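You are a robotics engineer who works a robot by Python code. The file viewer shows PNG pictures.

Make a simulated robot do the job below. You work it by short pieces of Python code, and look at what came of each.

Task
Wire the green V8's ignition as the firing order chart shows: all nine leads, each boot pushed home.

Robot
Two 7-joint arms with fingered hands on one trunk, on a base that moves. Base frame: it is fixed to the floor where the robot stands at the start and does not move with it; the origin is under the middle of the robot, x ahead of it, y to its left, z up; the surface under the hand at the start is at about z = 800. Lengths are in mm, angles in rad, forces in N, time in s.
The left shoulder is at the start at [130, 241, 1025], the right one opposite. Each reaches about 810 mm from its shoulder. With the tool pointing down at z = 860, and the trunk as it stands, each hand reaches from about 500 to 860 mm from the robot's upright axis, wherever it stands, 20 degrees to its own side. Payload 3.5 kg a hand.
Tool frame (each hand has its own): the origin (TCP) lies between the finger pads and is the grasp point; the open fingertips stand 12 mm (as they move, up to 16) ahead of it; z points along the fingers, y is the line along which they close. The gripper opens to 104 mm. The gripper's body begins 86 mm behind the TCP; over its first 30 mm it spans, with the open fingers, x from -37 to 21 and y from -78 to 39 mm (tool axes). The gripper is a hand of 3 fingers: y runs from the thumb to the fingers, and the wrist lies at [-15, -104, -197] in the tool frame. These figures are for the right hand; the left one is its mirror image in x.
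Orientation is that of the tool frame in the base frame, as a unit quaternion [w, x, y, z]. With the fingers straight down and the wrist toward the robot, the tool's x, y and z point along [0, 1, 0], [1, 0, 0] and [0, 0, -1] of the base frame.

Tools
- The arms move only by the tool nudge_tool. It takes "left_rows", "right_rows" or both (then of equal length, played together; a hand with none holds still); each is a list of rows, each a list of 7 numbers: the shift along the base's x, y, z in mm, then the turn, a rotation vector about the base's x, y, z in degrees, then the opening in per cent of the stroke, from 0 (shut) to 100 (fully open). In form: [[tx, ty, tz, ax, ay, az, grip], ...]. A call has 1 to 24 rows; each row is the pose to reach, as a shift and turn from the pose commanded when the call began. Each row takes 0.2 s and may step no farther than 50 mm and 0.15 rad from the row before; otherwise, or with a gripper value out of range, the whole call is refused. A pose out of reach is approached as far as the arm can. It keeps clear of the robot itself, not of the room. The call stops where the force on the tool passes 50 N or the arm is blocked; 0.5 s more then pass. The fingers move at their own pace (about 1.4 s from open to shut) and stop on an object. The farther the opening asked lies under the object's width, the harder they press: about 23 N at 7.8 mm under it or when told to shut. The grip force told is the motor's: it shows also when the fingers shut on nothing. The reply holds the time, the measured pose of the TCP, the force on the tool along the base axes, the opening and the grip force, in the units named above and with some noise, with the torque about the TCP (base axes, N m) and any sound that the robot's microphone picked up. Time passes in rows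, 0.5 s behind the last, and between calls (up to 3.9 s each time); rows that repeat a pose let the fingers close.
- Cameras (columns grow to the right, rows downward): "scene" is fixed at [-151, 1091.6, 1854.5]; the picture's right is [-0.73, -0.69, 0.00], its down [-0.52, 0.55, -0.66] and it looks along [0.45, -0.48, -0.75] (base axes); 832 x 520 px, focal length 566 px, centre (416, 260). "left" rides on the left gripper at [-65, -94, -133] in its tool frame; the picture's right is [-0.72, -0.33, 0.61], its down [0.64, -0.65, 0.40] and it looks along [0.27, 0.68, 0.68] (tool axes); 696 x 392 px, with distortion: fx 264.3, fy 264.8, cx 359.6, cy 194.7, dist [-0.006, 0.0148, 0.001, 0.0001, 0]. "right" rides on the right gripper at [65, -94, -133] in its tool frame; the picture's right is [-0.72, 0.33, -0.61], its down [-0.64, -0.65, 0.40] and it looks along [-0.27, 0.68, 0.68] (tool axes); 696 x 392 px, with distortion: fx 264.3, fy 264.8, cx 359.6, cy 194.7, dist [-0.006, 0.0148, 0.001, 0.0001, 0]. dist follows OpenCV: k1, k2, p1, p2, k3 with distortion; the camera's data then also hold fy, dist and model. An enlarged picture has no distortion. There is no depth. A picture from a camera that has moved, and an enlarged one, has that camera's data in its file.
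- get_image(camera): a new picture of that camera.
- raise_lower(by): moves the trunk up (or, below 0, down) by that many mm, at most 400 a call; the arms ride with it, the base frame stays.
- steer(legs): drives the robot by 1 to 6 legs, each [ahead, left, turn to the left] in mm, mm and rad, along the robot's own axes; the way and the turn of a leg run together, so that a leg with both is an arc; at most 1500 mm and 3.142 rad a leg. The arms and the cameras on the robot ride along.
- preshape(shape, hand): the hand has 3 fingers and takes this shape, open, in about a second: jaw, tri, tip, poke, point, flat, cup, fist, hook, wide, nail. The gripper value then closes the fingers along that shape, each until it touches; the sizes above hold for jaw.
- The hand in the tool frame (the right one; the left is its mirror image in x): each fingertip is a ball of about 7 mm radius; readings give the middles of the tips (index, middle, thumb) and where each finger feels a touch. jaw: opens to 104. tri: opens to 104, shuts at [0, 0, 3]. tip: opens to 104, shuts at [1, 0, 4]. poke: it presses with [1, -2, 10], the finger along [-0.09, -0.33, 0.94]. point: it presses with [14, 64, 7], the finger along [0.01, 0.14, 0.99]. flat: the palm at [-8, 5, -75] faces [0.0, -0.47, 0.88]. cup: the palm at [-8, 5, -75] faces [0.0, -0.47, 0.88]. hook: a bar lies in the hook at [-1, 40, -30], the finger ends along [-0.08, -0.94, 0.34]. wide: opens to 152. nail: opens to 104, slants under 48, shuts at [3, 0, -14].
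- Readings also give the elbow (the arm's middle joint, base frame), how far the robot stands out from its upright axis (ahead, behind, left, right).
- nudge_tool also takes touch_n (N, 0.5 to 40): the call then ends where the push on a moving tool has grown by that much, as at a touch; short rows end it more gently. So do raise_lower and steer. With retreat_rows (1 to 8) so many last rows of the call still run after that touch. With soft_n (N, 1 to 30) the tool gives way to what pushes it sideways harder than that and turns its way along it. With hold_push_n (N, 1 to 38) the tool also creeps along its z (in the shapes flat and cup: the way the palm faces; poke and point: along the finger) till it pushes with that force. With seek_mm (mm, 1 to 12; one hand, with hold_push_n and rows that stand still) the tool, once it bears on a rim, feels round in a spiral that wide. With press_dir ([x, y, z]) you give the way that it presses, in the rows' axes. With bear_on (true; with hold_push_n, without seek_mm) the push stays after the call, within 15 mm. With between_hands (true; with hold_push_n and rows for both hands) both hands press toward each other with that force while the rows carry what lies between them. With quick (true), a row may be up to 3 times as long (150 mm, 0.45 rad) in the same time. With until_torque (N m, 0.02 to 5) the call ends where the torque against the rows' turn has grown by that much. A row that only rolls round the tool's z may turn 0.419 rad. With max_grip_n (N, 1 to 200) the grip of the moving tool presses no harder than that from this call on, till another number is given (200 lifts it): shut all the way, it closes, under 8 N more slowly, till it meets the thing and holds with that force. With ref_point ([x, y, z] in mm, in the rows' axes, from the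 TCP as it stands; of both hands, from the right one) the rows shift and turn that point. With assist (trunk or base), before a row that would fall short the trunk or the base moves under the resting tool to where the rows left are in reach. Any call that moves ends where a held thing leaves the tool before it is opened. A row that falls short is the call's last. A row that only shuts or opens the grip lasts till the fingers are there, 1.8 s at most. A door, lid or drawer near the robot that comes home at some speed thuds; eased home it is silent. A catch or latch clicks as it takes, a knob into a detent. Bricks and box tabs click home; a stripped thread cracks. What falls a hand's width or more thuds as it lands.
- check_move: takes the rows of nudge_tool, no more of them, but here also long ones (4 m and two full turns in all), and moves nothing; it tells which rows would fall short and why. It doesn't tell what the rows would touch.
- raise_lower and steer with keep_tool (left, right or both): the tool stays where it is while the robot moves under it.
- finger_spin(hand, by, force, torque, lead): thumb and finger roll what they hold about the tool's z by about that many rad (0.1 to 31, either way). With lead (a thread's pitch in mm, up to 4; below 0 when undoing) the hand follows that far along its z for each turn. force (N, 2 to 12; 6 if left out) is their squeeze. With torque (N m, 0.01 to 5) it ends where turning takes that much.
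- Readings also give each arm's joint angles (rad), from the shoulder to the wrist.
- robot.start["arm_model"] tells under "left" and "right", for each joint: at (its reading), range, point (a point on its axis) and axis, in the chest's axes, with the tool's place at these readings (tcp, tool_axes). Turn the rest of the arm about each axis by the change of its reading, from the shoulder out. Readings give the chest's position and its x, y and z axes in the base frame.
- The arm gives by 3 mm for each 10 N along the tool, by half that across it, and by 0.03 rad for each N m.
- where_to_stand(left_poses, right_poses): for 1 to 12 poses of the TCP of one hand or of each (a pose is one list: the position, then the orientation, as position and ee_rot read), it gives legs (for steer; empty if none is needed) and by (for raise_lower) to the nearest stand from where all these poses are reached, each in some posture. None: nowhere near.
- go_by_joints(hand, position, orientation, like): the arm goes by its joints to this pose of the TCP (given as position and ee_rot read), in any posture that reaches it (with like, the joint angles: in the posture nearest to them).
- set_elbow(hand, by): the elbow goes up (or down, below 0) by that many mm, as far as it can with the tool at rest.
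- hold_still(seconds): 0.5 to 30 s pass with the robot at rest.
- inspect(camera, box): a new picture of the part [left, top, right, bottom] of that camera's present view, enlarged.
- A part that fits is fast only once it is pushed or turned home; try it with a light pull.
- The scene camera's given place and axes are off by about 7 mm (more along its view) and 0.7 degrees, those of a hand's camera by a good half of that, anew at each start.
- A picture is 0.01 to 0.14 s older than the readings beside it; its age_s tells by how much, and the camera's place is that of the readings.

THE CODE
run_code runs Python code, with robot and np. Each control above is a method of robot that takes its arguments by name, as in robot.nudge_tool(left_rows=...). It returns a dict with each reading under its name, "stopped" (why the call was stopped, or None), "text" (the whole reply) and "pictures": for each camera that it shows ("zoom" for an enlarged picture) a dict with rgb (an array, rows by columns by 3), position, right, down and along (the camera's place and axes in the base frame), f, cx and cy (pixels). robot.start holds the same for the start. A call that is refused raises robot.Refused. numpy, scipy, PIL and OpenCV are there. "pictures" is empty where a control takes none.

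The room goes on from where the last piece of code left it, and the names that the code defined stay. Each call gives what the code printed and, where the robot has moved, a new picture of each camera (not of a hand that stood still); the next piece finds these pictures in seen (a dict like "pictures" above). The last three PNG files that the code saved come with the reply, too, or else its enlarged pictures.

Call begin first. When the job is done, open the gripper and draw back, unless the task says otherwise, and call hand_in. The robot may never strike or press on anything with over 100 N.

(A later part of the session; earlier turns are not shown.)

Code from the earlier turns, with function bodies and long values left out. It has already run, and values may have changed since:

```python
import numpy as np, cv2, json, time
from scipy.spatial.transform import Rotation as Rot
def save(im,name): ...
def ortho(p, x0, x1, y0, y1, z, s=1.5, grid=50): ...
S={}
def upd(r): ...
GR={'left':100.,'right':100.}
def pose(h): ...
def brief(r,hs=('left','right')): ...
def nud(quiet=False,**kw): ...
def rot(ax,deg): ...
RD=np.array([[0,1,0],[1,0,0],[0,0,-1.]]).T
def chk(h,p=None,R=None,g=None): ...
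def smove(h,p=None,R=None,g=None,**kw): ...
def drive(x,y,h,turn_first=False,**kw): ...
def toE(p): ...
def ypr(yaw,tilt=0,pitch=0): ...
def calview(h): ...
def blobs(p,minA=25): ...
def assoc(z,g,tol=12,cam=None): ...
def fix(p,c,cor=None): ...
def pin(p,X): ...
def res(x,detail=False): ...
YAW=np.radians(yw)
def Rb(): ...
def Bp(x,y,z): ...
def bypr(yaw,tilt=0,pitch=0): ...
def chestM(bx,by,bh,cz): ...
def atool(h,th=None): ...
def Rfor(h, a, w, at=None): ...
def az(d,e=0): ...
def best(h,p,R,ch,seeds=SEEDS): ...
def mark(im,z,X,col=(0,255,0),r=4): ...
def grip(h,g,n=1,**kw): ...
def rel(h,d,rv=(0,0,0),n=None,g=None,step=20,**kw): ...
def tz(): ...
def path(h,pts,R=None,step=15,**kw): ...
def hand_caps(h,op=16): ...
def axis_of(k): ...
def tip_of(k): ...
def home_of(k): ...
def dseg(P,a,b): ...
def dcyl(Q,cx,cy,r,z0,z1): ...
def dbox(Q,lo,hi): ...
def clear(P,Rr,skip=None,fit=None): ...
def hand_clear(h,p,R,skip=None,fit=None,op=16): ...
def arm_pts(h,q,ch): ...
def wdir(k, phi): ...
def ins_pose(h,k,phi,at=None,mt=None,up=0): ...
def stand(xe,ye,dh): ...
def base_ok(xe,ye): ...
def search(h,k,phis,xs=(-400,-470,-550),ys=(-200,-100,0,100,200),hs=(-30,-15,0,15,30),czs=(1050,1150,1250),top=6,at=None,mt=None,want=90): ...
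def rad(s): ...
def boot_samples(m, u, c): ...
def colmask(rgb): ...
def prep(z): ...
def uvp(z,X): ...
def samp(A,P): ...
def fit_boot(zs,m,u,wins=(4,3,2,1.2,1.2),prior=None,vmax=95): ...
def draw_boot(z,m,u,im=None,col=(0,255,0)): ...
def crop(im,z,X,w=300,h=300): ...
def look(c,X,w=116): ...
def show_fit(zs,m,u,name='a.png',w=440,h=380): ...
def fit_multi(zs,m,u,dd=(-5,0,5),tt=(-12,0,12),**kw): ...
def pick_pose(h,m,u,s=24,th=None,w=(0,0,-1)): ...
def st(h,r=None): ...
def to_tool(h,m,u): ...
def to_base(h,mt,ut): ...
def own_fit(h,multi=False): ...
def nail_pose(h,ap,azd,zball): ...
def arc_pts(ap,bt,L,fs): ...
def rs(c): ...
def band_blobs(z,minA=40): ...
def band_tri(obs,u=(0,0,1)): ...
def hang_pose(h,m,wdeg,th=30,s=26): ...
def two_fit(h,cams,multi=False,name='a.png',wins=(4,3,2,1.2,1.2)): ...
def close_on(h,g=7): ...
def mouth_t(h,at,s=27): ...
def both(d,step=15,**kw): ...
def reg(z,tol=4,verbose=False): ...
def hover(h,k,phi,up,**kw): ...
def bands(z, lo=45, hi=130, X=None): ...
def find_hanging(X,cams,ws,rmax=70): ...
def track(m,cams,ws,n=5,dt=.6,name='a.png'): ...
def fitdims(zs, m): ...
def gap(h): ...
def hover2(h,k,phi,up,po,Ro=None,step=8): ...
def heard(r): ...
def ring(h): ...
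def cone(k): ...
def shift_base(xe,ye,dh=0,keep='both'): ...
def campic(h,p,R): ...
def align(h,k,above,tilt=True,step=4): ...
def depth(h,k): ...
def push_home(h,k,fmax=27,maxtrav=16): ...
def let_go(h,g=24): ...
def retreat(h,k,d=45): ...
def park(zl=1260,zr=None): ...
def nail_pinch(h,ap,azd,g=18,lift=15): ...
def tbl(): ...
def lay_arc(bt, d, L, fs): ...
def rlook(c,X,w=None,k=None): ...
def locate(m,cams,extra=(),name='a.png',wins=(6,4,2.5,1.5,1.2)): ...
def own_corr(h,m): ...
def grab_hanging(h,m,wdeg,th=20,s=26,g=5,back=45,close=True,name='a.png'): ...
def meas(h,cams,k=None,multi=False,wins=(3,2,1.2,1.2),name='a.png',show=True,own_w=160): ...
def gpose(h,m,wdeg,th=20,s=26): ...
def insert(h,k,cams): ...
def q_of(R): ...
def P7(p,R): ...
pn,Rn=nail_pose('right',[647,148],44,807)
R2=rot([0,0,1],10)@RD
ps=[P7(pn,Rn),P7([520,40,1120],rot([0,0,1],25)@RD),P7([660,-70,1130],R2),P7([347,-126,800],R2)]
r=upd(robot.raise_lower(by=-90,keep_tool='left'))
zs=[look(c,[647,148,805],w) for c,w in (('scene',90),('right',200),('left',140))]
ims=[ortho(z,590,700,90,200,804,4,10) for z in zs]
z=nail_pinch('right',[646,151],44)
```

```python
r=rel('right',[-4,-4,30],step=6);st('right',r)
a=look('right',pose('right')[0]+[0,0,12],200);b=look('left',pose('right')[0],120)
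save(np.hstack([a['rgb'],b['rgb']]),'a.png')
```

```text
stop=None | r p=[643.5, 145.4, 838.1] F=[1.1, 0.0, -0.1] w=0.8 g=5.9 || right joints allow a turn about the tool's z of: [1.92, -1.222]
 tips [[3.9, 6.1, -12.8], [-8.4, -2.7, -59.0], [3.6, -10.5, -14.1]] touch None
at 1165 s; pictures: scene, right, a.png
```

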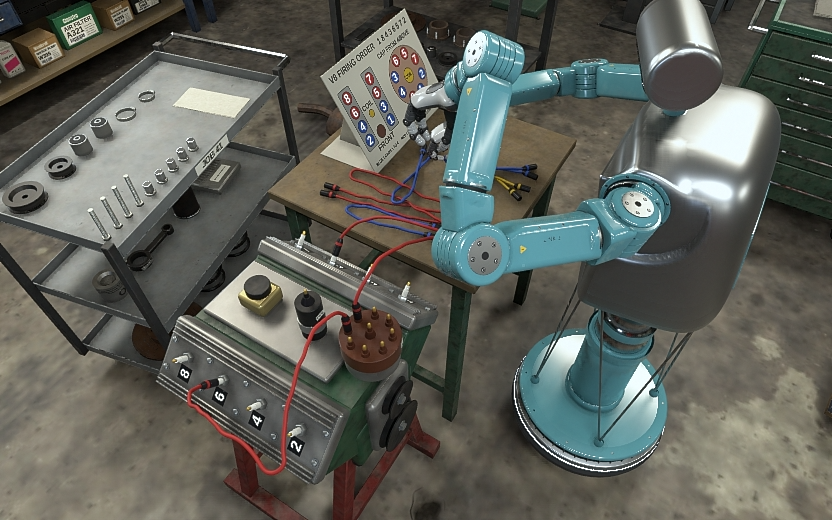

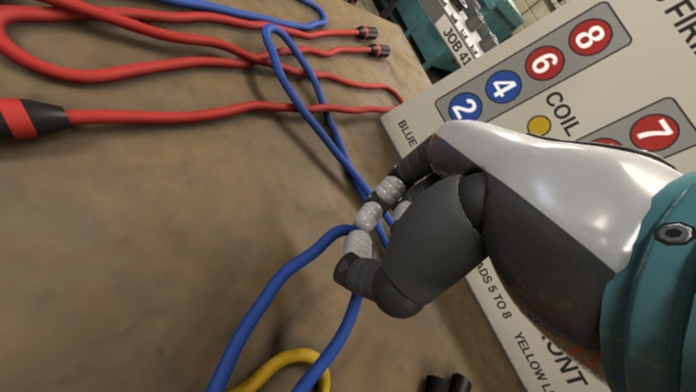

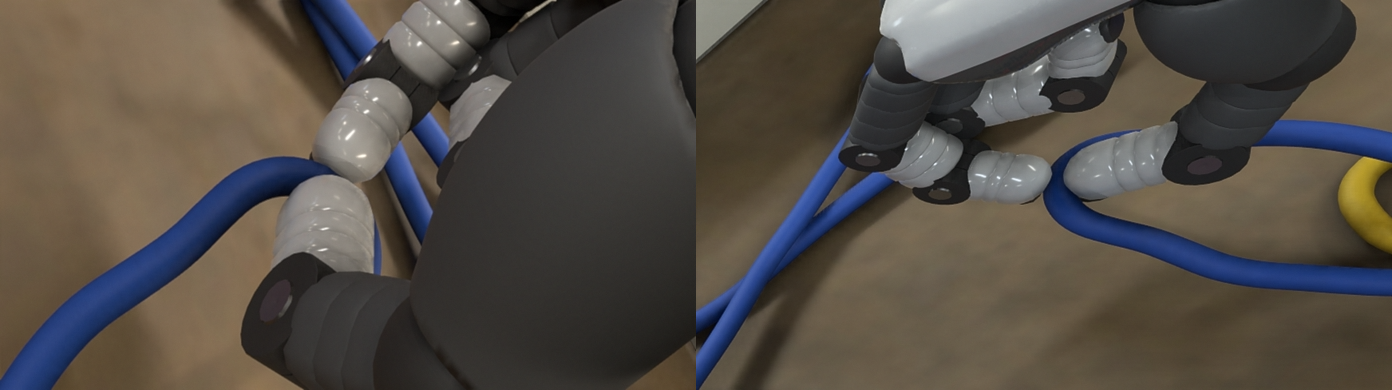

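```python
R2=rot([0,0,1],10)@RD
r=path('right',[[620,110,910],[590,50,980],[590,0,1030],[640,-50,1075],[660,-70,1085]],R2,step=12)
upd(robot.hold_still(seconds=2))
b=look('left',[620,-40,900],260)
save(np.hstack([cv2.resize(tbl(),(627,392)),b['rgb']]),'a.png')
```

```text
stop=None | r p=[604.7, -13.6, 1042.6] F=[0.4, 0.6, -0.8] w=0.7 g=5.8 || right joints allow a turn about the tool's z of: [2.618, -2.443]
stop=None | r p=[659.3, -69.2, 1084.6] F=[-0.3, -0.5, -0.4] w=0.7 g=5.7 || right joints allow a turn about the tool's z of: [2.094, -1.92]
Traceback (most recent call last):
  File "code134", line 5, in <module>
    save(np.hstack([cv2.resize(tbl(),(627,392)),b['rgb']]),'a.png')
         ~~~~~~~~~^^^^^^^^^^^^^^^^^^^^^^^^^^^^^^^^^^^^^^^^
ValueError: all the input array dimensions except for the concatenation axis must match exactly, but along dimension 0, the array at index 0 has size 392 and the array at index 1 has size 390
at 1175 s; pictures: scene, right, 1319_zoom.png, 1320_zoom.png
```

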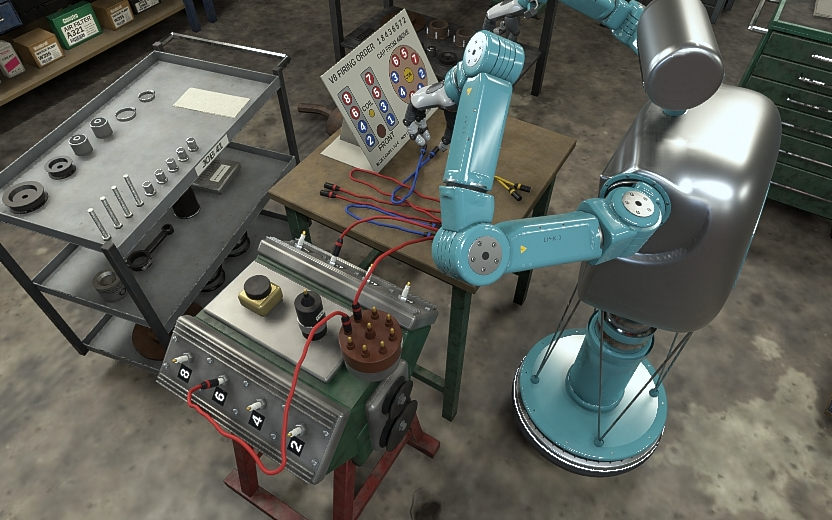

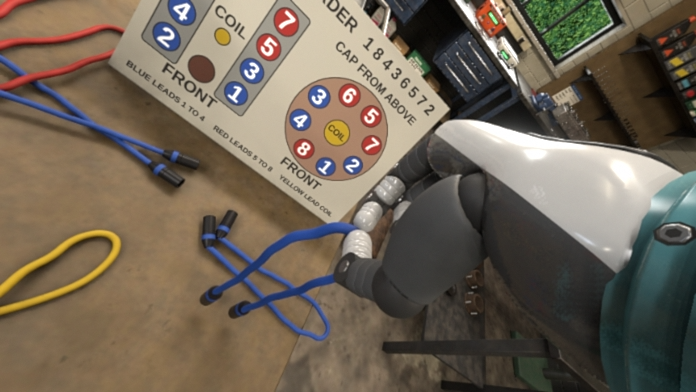

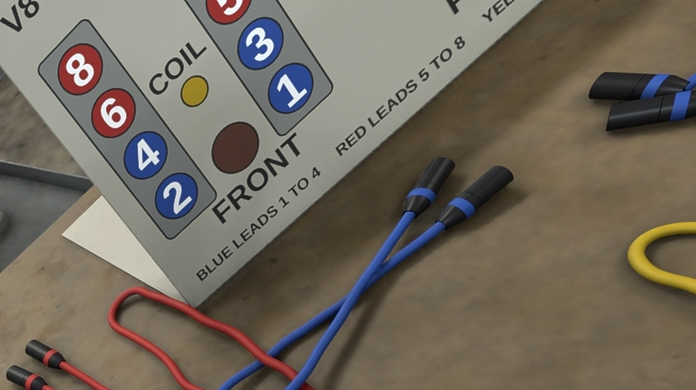

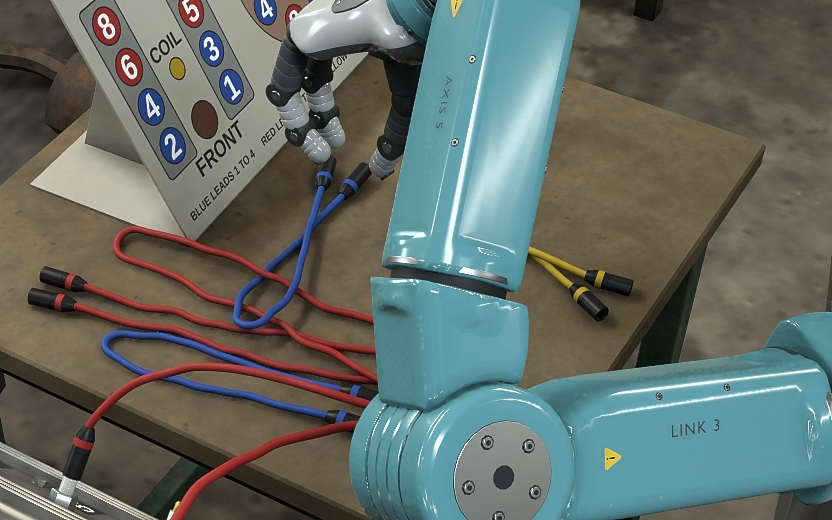

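```python
def hs(*ims,h=390): return np.hstack([cv2.resize(i,(int(i.shape[1]*h/i.shape[0]),h)) for i in ims])
pts=lay_arc([660,-70],[-1,-.18],240,[0,10,20,30,40,50,60,70,80,87])
print(np.round(pts))
r=path('right',pts[:5],step=12)
shift_base(-480,-620,0,keep='right')
r=path('right',pts[5:],step=12)
save(hs(tbl()),'a.png')
```

```text
[[ 611.  -79. 1036.]
 [ 568.  -87. 1032.]
 [ 526.  -94. 1022.]
 [ 487. -101. 1004.]
 [ 451. -108.  980.]
 [ 420. -113.  950.]
 [ 394. -118.  916.]
 [ 375. -121.  878.]
 [ 362. -124.  838.]
 [ 358. -124.  809.]]
NOT MOVED right hand would fall short: row 18, 19, 20, 21, 22 (row 18: joint 4 at its end (1 is at the shoulder); short by 5.0 mm and 0.0 rad; the last pose is in reach with the trunk moved by 150.0 mm; with assist the robot looks for a place from which the rows are in reach)
stop=None | l p=[343.8, 387.1, 1219.4] F=[-0.1, -0.1, -0.3] w=24.0 g=0.0 | r p=[663.4, -68.5, 1085.6] F=[0.2, 0.6, -0.3] w=0.3 g=5.9
base E [-479.7 -619.8] -0.1
NOT MOVED right hand would fall short: row 23, 24 (row 23: joint 4 at its end (1 is at the shoulder); short by 13.0 mm and 0.0 rad; the last pose is in reach with the trunk moved by 50.0 mm; with assist the robot looks for a place from which the rows are in reach)
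at 1182 s; pictures: scene, left, a.png
```

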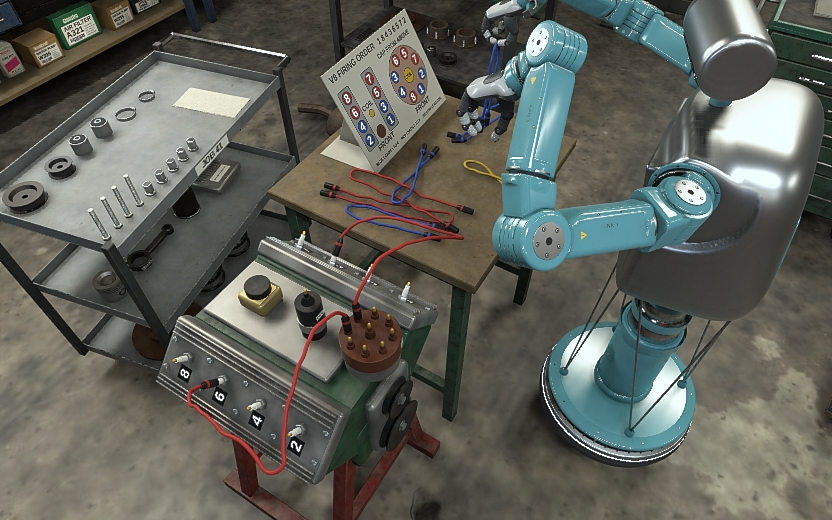

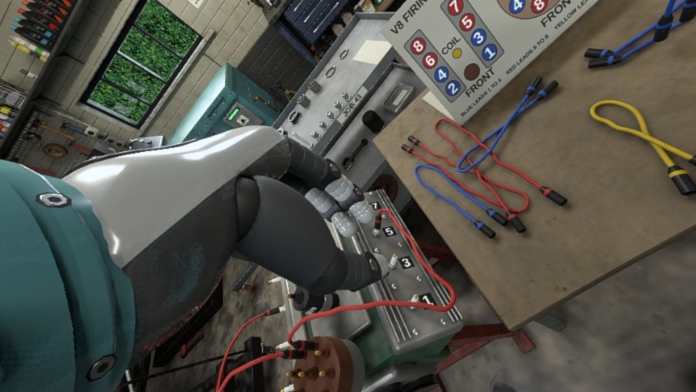

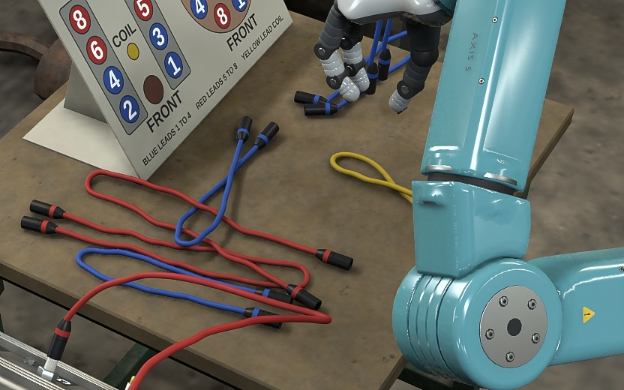

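```python
r=path('right',pts[:4],step=12)
if r:
    shift_base(-600,-620,0,keep='right')
    r=path('right',pts[4:],step=12)
save(hs(tbl()),'a.png')
```

```text
stop=None | r p=[486.8, -101.7, 1003.7] F=[-0.7, -0.7, 0.5] w=0.3 g=5.9 || right joints allow a turn about the tool's z of: [2.094, -4.014]
stop=None | l p=[225.2, 360.0, 1219.8] F=[0.0, -0.1, 0.6] w=24.0 g=0.1 | r p=[485.2, -101.3, 1002.8] F=[-0.4, -0.4, 0.0] w=0.3 g=6.4
base E [-597.8 -621. ] -0.3
stop=None | r p=[356.4, -124.7, 809.6] F=[0.2, -0.5, -0.4] w=0.3 g=5.9 || right joints allow a turn about the tool's z of: [1.745, -4.189]
at 1198 s; pictures: scene, right, left, a.png
```

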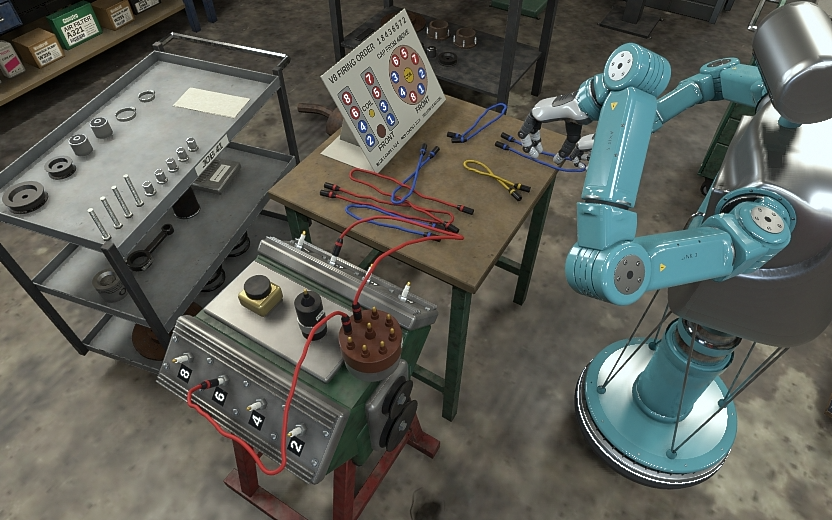

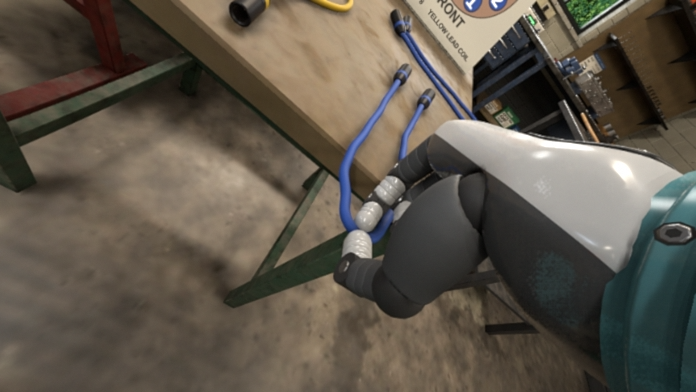

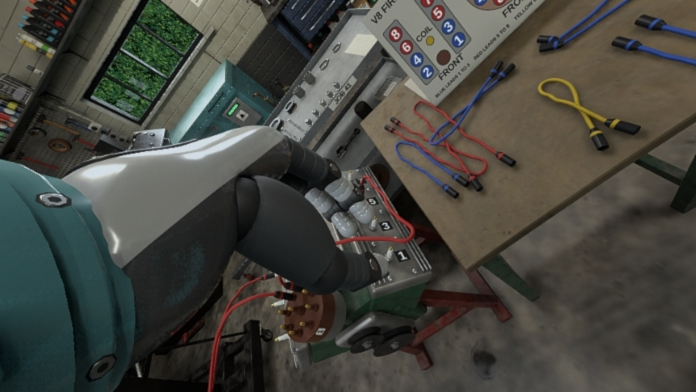

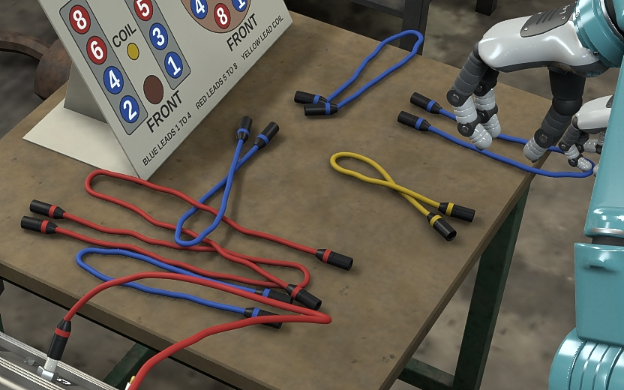

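```python
rel('right',[0,0,-16],step=5,quiet=True)
nud(quiet=True,right_rows=[[0,0,0,0,0,0,g] for g in (6,12,18,22,22)],max_grip_n=200)
a=look('right',pose('right')[0]+[0,0,12],200)['rgb']
rel('right',[0,0,60],step=10,quiet=True)
smove('right',[420,-200,1000],step=25,g=24,quiet=True)
save(hs(a,tbl()),'a.png')
```

```text
at 1204 s; pictures: scene, right, a.png
```

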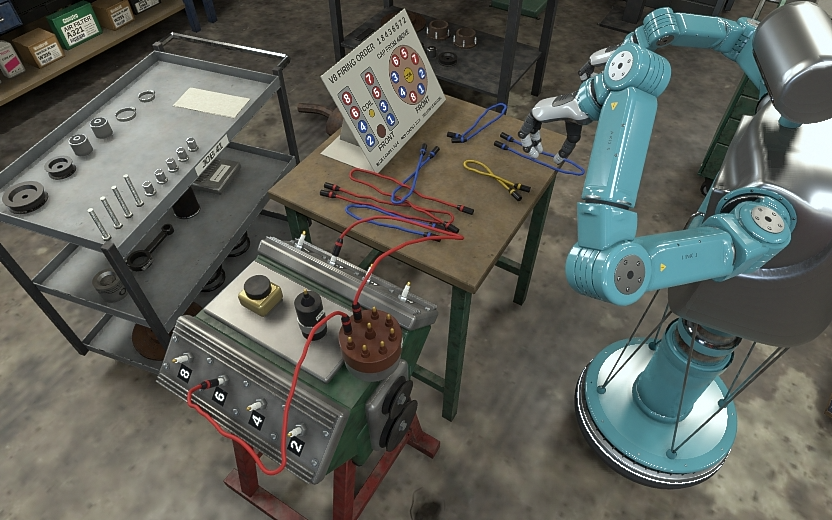

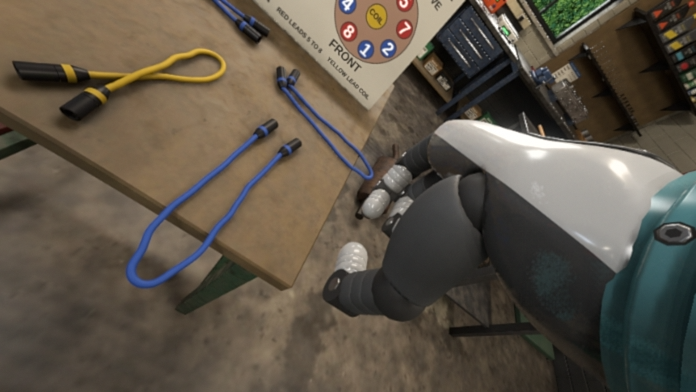

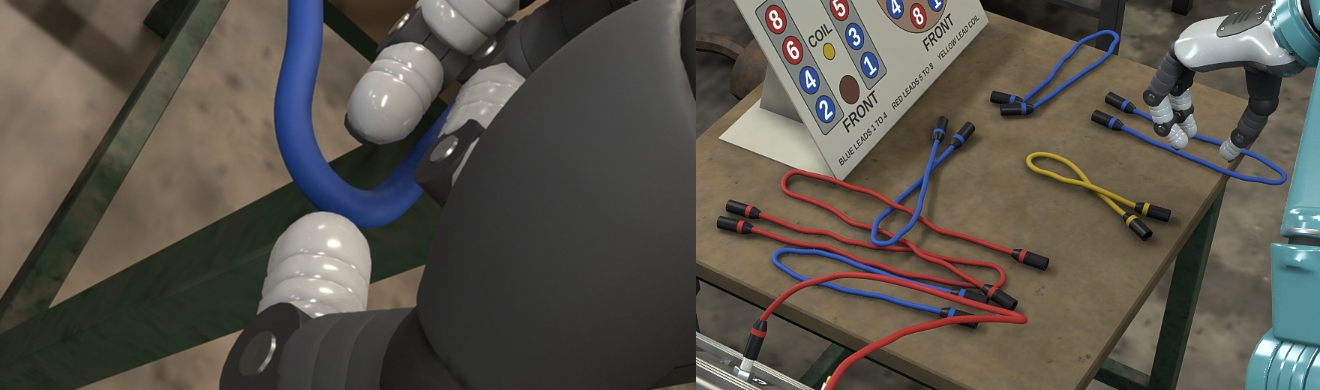

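```python
smove('right',Bp(470,-260,1120),bypr(0),step=30,quiet=True)
upd(robot.preshape(shape='nail',hand='left'));GR['left']=100
upd(robot.preshape(shape='tri',hand='right'));GR['right']=100
nud(quiet=True,left_rows=[[0,0,0,0,0,0,18]]*3,right_rows=[[0,0,0,0,0,0,36]]*3)
drive(-10,-130,YAW)
pn,Rn=nail_pose('left',[623,73],3,807)
print(chk('left',pn+[0,0,80],Rn,18)[0], chk('left',pn+[0,0,-6],Rn,18))
smove('left',pn+[0,0,80],Rn,g=18,step=30,quiet=True)
zs=[look(c,[623,73,805],w) for c,w in (('scene',90),('left',200),('right',140))]
save(np.hstack([ortho(z,560,670,20,130,803,4,10) for z in zs]),'a.png')
```

```text
stop=None | l p=[347.6, 245.3, 1220.1] F=[0.7, -0.5, -0.4] w=18.9 g=0.0 | r p=[501.0, -284.5, 1118.6] F=[0.1, 0.4, 0.6] w=34.6 g=0.1
base [-11.3, -131.2, 0.207]
True (True, 'every row is in reach\nleft fingertips at the last pose, as now bent (base frame): [[641.0, 75.0, 799.0], [620.0, 86.0, 833.0], [607.0, 73.0, 801.0]]')
at 1216 s; pictures: scene, right, left, a.png
```

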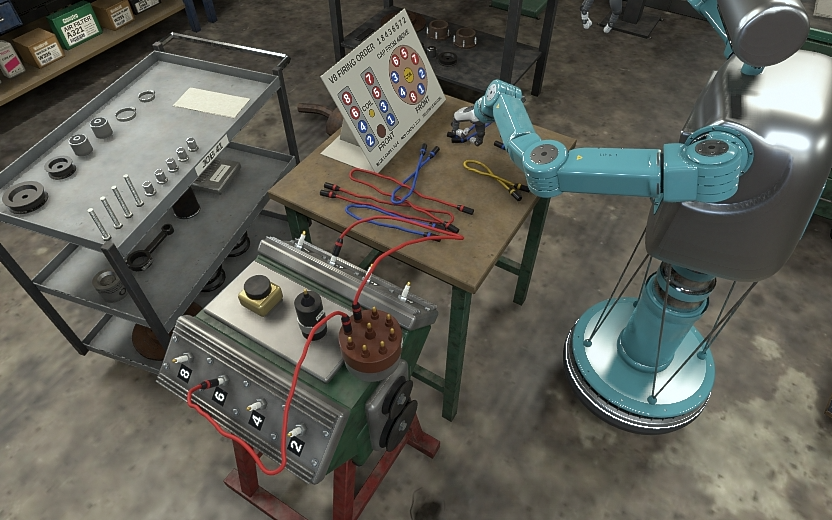

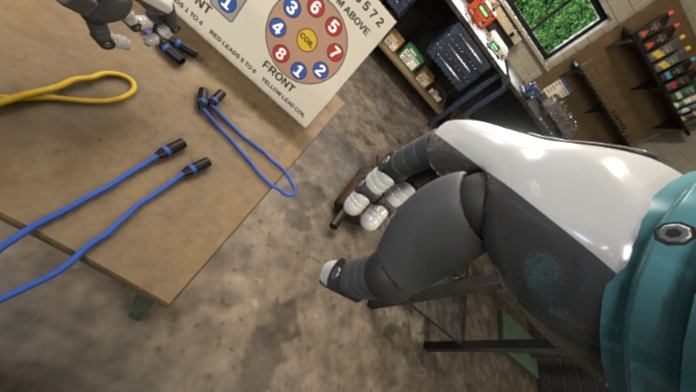

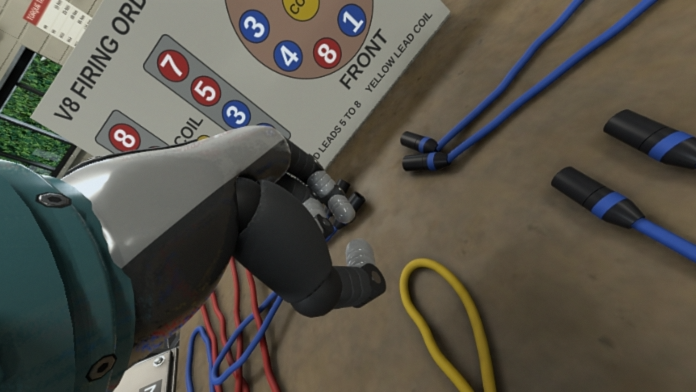

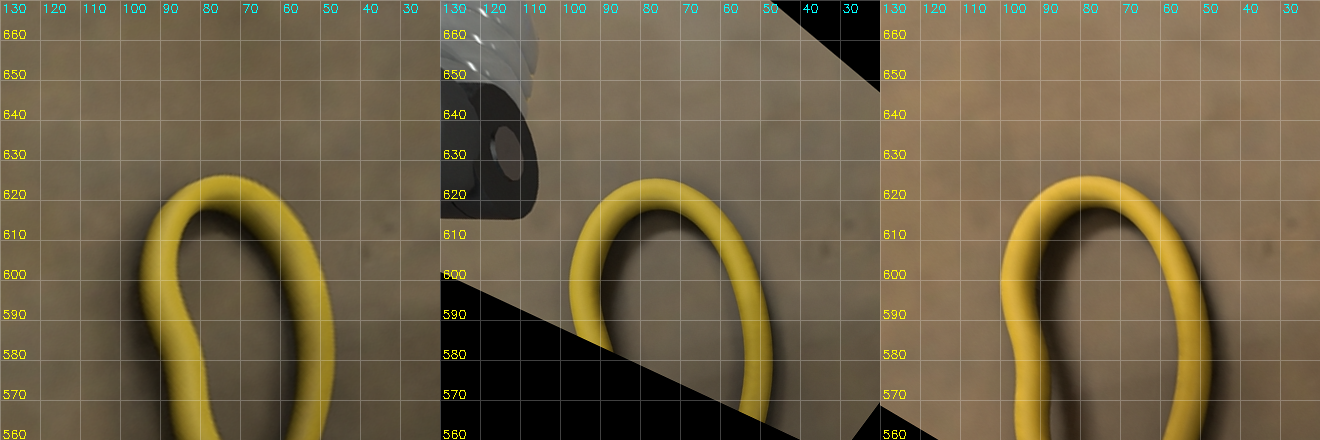

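```python
z=nail_pinch('left',[621,76],3)
r=rel('left',[-6,0,30],step=6);st('left',r)
a=look('left',pose('left')[0]+[0,0,12],200);b=look('scene',pose('left')[0],90)
save(hs(a['rgb'],b['rgb']),'a.png')
```

```text
stop=stopped in row 5 (left hand): the force on the tool changed by as much as was asked; the commanded pose now lies on the row's line, as far along as the tool got | l p=[621.7, 79.7, 792.1] F=[-0.3, -0.1, 1.0] w=18.8 g=0.0 || left joints allow a turn about the tool's z of: [0.873, -0.873] / stopped in row 5 (left hand): the force on the tool changed by as much as was asked; the commanded pose now lies on the row's line, as far along as the tool got
 tips [[-3.0, 16.8, -14.5], [9.3, -3.8, -46.9], [-2.7, -16.7, -16.0]] touch [[-6.1, 12.0, -7.4], None, None]
stop=None | l p=[621.9, 80.4, 792.6] F=[-0.8, 0.3, 4.2] w=1.6 g=5.2 || left joints allow a turn about the tool's z of: [0.873, -0.873]
stop=None | l p=[621.3, 79.9, 807.6] F=[0.2, 0.6, 0.3] w=1.2 g=6.6 || left joints allow a turn about the tool's z of: [0.873, -1.047]
 tips [[-4.0, 7.8, -13.1], [8.7, -1.7, -59.1], [-2.5, -10.4, -14.0]] touch None
stop=None | l p=[616.5, 79.9, 835.6] F=[0.7, 0.0, -0.5] w=1.1 g=5.8 || left joints allow a turn about the tool's z of: [1.047, -1.047]
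 tips [[-4.0, 7.8, -13.1], [8.7, -1.7, -59.1], [-2.5, -10.4, -14.0]] touch None
at 1226 s; pictures: scene, left, a.png
```

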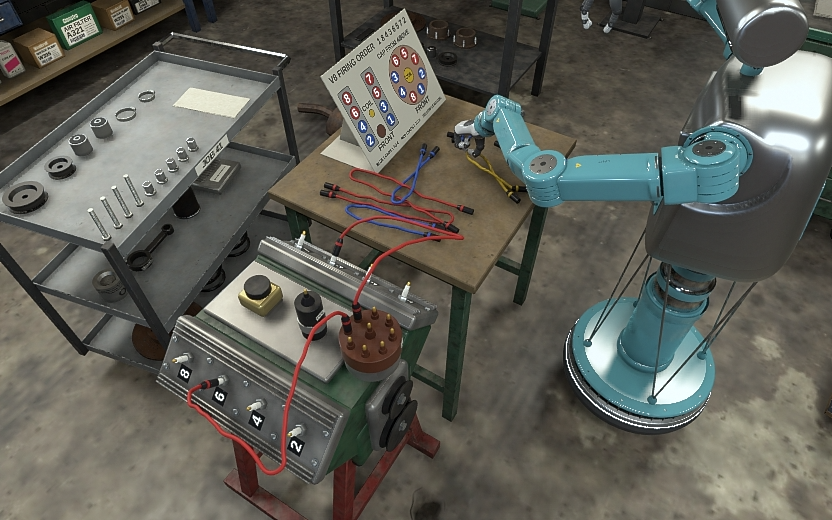

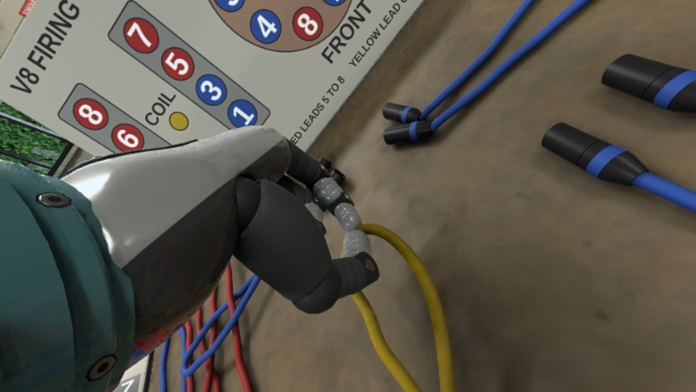

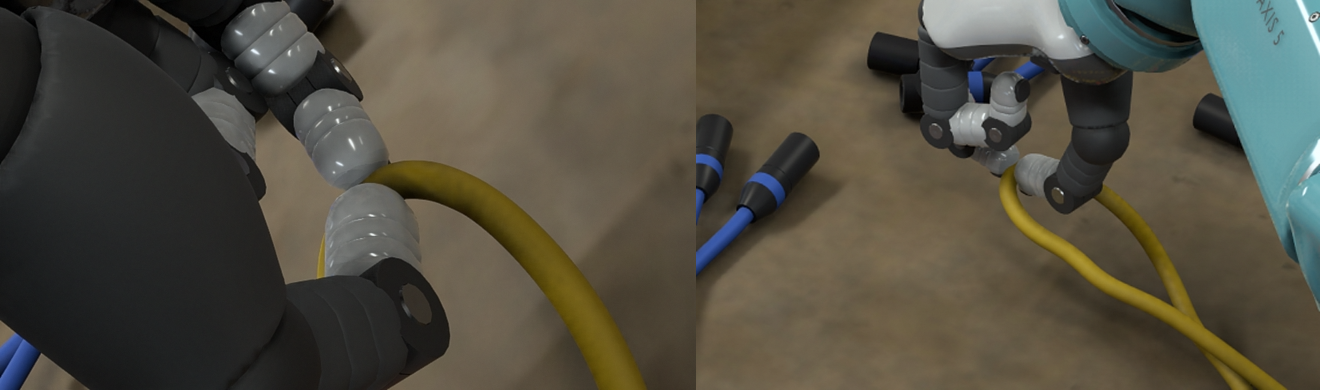

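```python
R2=rot([0,0,1],10)@RD
r=path('left',[[595,80,900],[570,85,960],[565,90,1000],[570,90,1020]],R2,step=12)
upd(robot.hold_still(seconds=3))
a=look('scene',[560,90,900],130)['rgb']
pts=lay_arc([570,90],[-1,-.18],160,[0,15,30,45,60,75,86])
print(np.round(pts))
r=path('left',pts[:2],step=10)
if r:
    shift_base(-570,-760,0,keep='left')
    r=path('left',pts[2:],step=10)
save(hs(a,tbl()),'a.png')
```

```text
stop=None | l p=[569.8, 91.0, 1021.7] F=[0.1, -0.4, -0.2] w=0.6 g=6.3 || left joints allow a turn about the tool's z of: [1.745, -1.571]
[[521.  81. 956.]
 [477.  73. 951.]
 [436.  66. 935.]
 [401.  60. 909.]
 [373.  54. 876.]
 [354.  51. 837.]
 [347.  50. 807.]]
stop=None | l p=[477.5, 72.8, 950.8] F=[0.9, 0.5, -0.7] w=0.7 g=5.9 || left joints allow a turn about the tool's z of: [3.665, -2.094]
stop=None | l p=[477.7, 72.6, 950.8] F=[-0.3, 0.0, 0.6] w=0.7 g=5.9 | r p=[436.4, -298.3, 1119.0] F=[0.0, -0.5, -0.5] w=34.6 g=0.1
base E [-568.3 -754.4] -0.3
stop=None | l p=[345.8, 51.0, 806.6] F=[0.6, -0.7, 0.1] w=0.7 g=5.8 || left joints allow a turn about the tool's z of: [4.189, -1.571]
at 1244 s; pictures: scene, right, left, a.png
```

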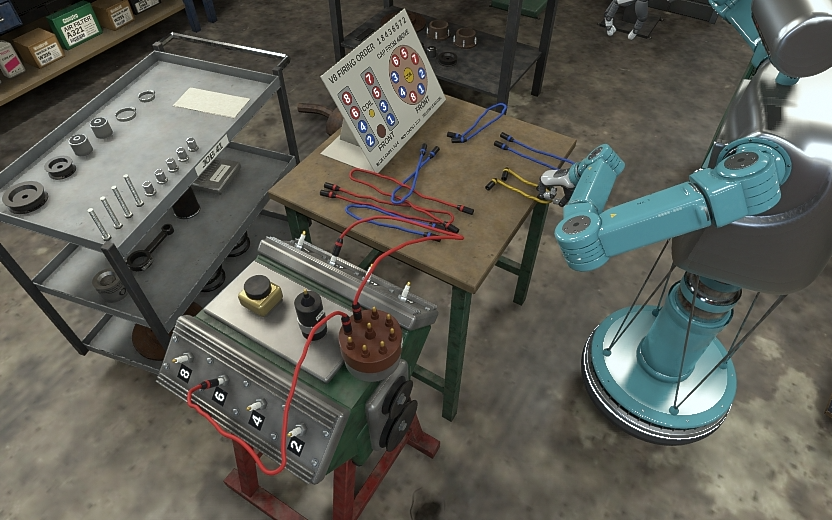

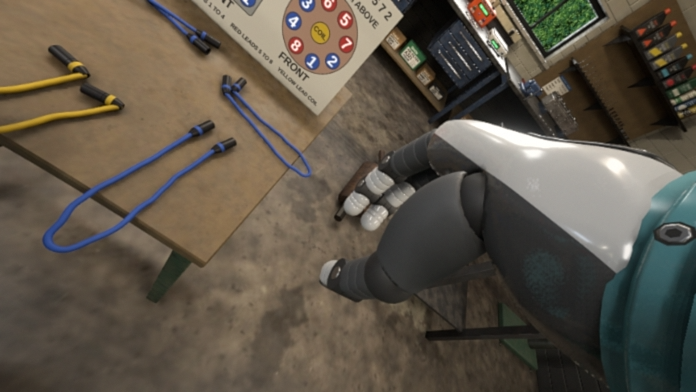

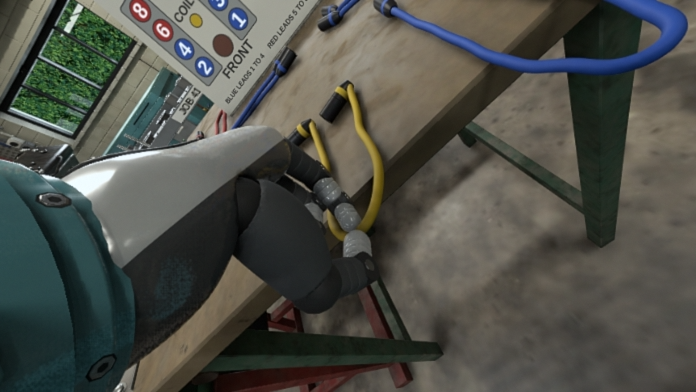

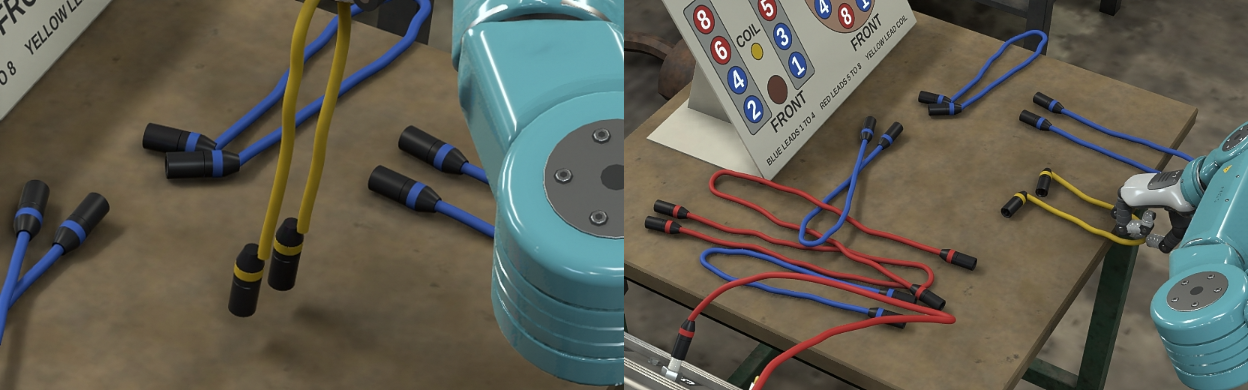

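```python
a=look('scene',[510,90,810],60)['rgb'];b=look('right',[510,90,810],150)['rgb']
rel('left',[0,0,-13],step=5,quiet=True)
nud(quiet=True,left_rows=[[0,0,0,0,0,0,g] for g in (6,12,18,22,22)],max_grip_n=200)
c=look('left',pose('left')[0]+[0,0,12],200)['rgb']
save(hs(a,b,c,h=300),'a.png')
```

```text
at 1247 s; pictures: scene, left, a.png
```

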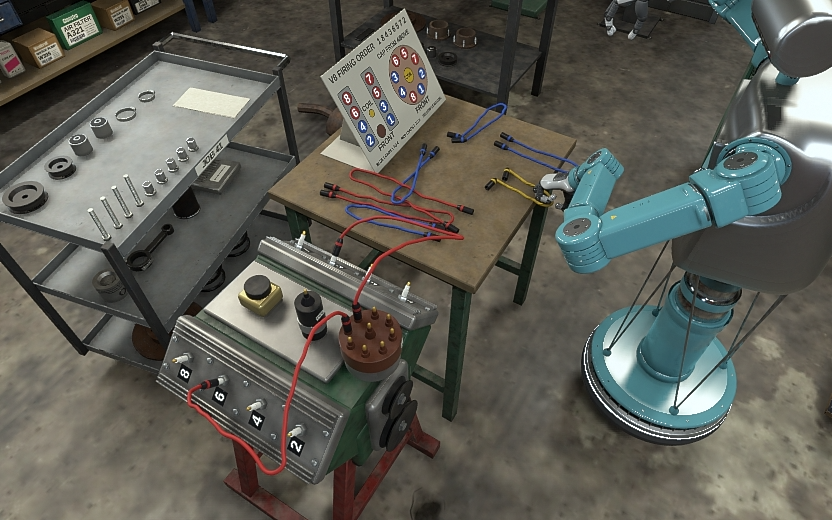

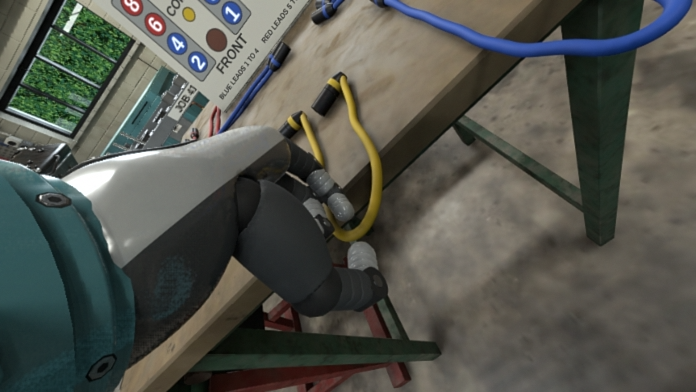

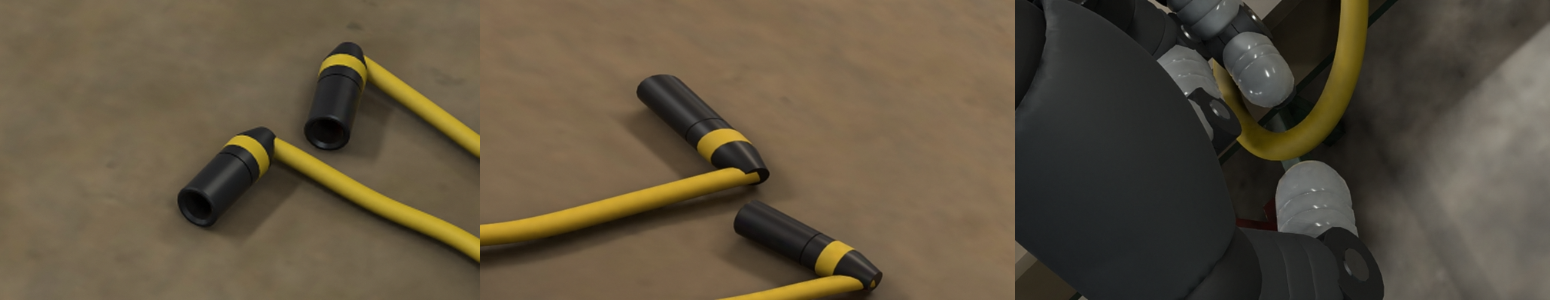

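```python
def cage_dip(h,dz=20):
    r=rel(h,[0,0,-dz],step=5,touch_n=3,quiet=True)
    a=look(h,pose(h)[0]+[0,0,18],200)['rgb']
    nud(quiet=True,**{h+'_rows':[[0,0,0,0,0,0,g] for g in (16,10,5,0,0,0)]},max_grip_n=8)
    r=rel(h,[0,0,30],step=6);st(h,r)
    b=look(h,pose(h)[0]+[0,0,18],200)['rgb']
    return a,b
a,b=cage_dip('left',18)
save(hs(a,b),'a.png')
```

```text
stop=stopped in row 4 (left hand): the force on the tool changed by as much as was asked; the commanded pose now lies on the row's line, as far along as the tool got | l p=[346.1, 49.9, 783.5] F=[-1.6, 0.1, 1.4] w=22.3 g=0.1 || left joints allow a turn about the tool's z of: [1.222, -1.571] / stopped in row 4 (left hand): the force on the tool changed by as much as was asked; the commanded pose now lies on the row's line, as far along as the tool got
stop=None | l p=[346.8, 50.4, 814.0] F=[-0.3, -0.9, -0.8] w=6.1 g=8.2 || left joints allow a turn about the tool's z of: [4.189, -1.571]
 tips [[-3.8, 9.6, -13.9], [9.7, -2.0, -59.6], [-2.9, -10.9, -16.4]] touch None
at 1253 s; pictures: scene, left, a.png
```

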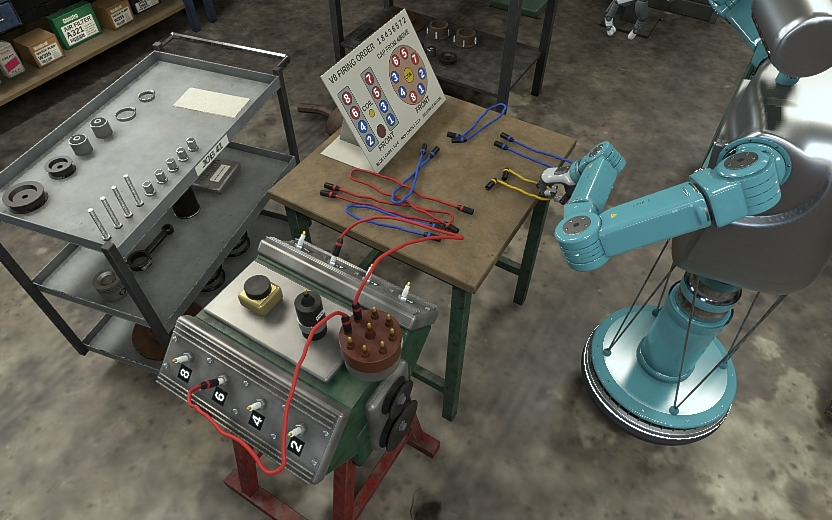

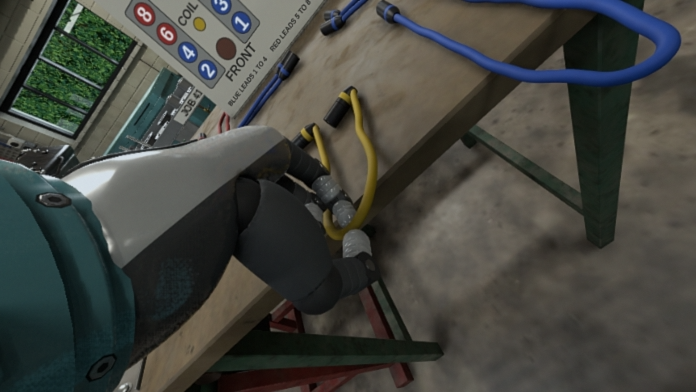

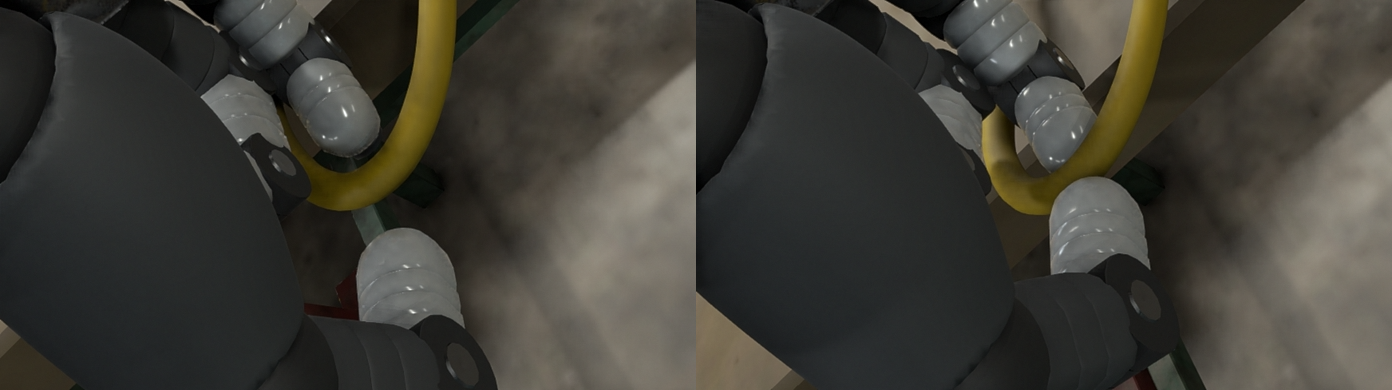

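```python
rel('left',[-18,-3,0],step=5,quiet=True)
rel('left',[0,0,-26],step=5,touch_n=3,quiet=True)
nud(quiet=True,left_rows=[[0,0,0,0,0,0,g] for g in (10,15,20,22,22)],max_grip_n=200)
print(pose('left')[0])
a,b=cage_dip('left',16)
save(hs(a,b),'a.png')
```

```text
[329.9  48.  788. ]
stop=None | l p=[327.8, 46.8, 800.1] F=[1.0, 0.1, 0.7] w=0.1 g=8.3 || left joints allow a turn about the tool's z of: [4.189, -1.571]
 tips [[-3.1, 9.6, -12.3], [8.9, -2.0, -59.1], [-2.9, -7.3, -14.0]] touch None
at 1265 s; pictures: scene, left, a.png
```

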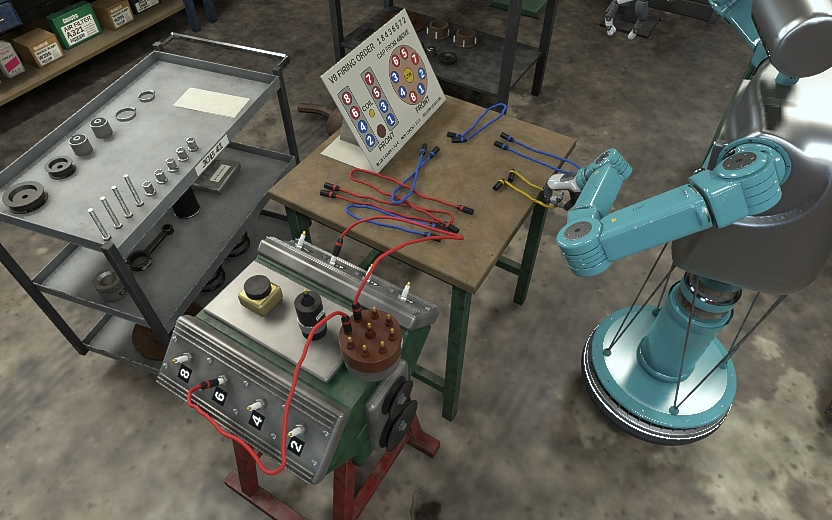

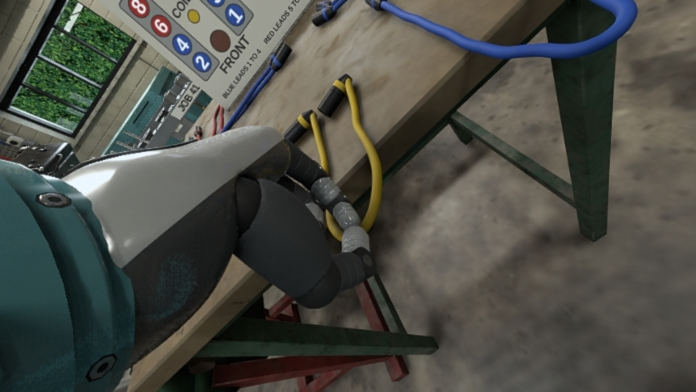

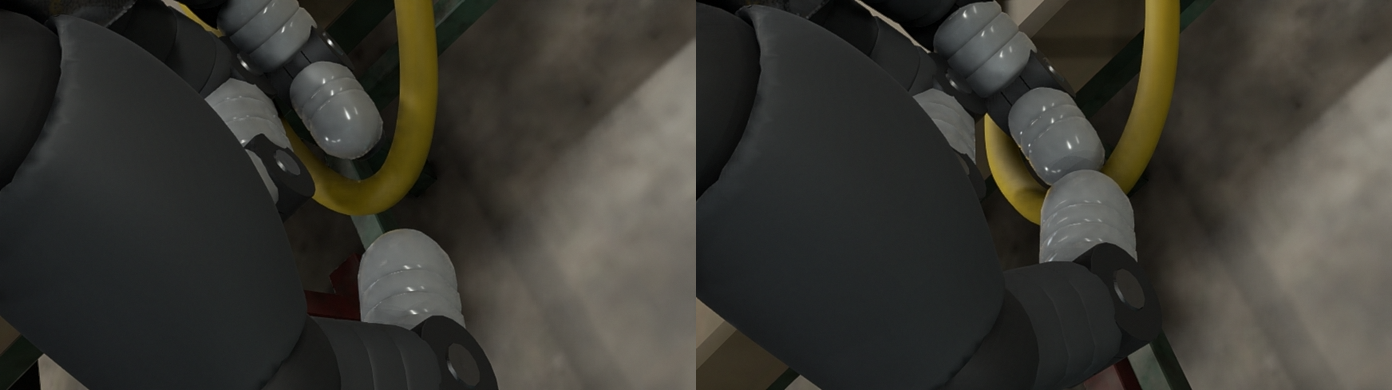

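```python
z0=look('left',[330,48,790],200)
rel('left',[-10,-10,45],step=8,quiet=True,g=22)
z1=look('left',[330,48,790],200);z2=look('scene',[330,48,790],60)
save(hs(z0['rgb'],z1['rgb'],z2['rgb'],h=300),'a.png')
save(np.hstack([ortho(z,290,420,-10,120,790,3,10) for z in (z0,z1,z2)]),'b.png')
```

```text
at 1266 s; pictures: scene, left, a.png, b.png
```

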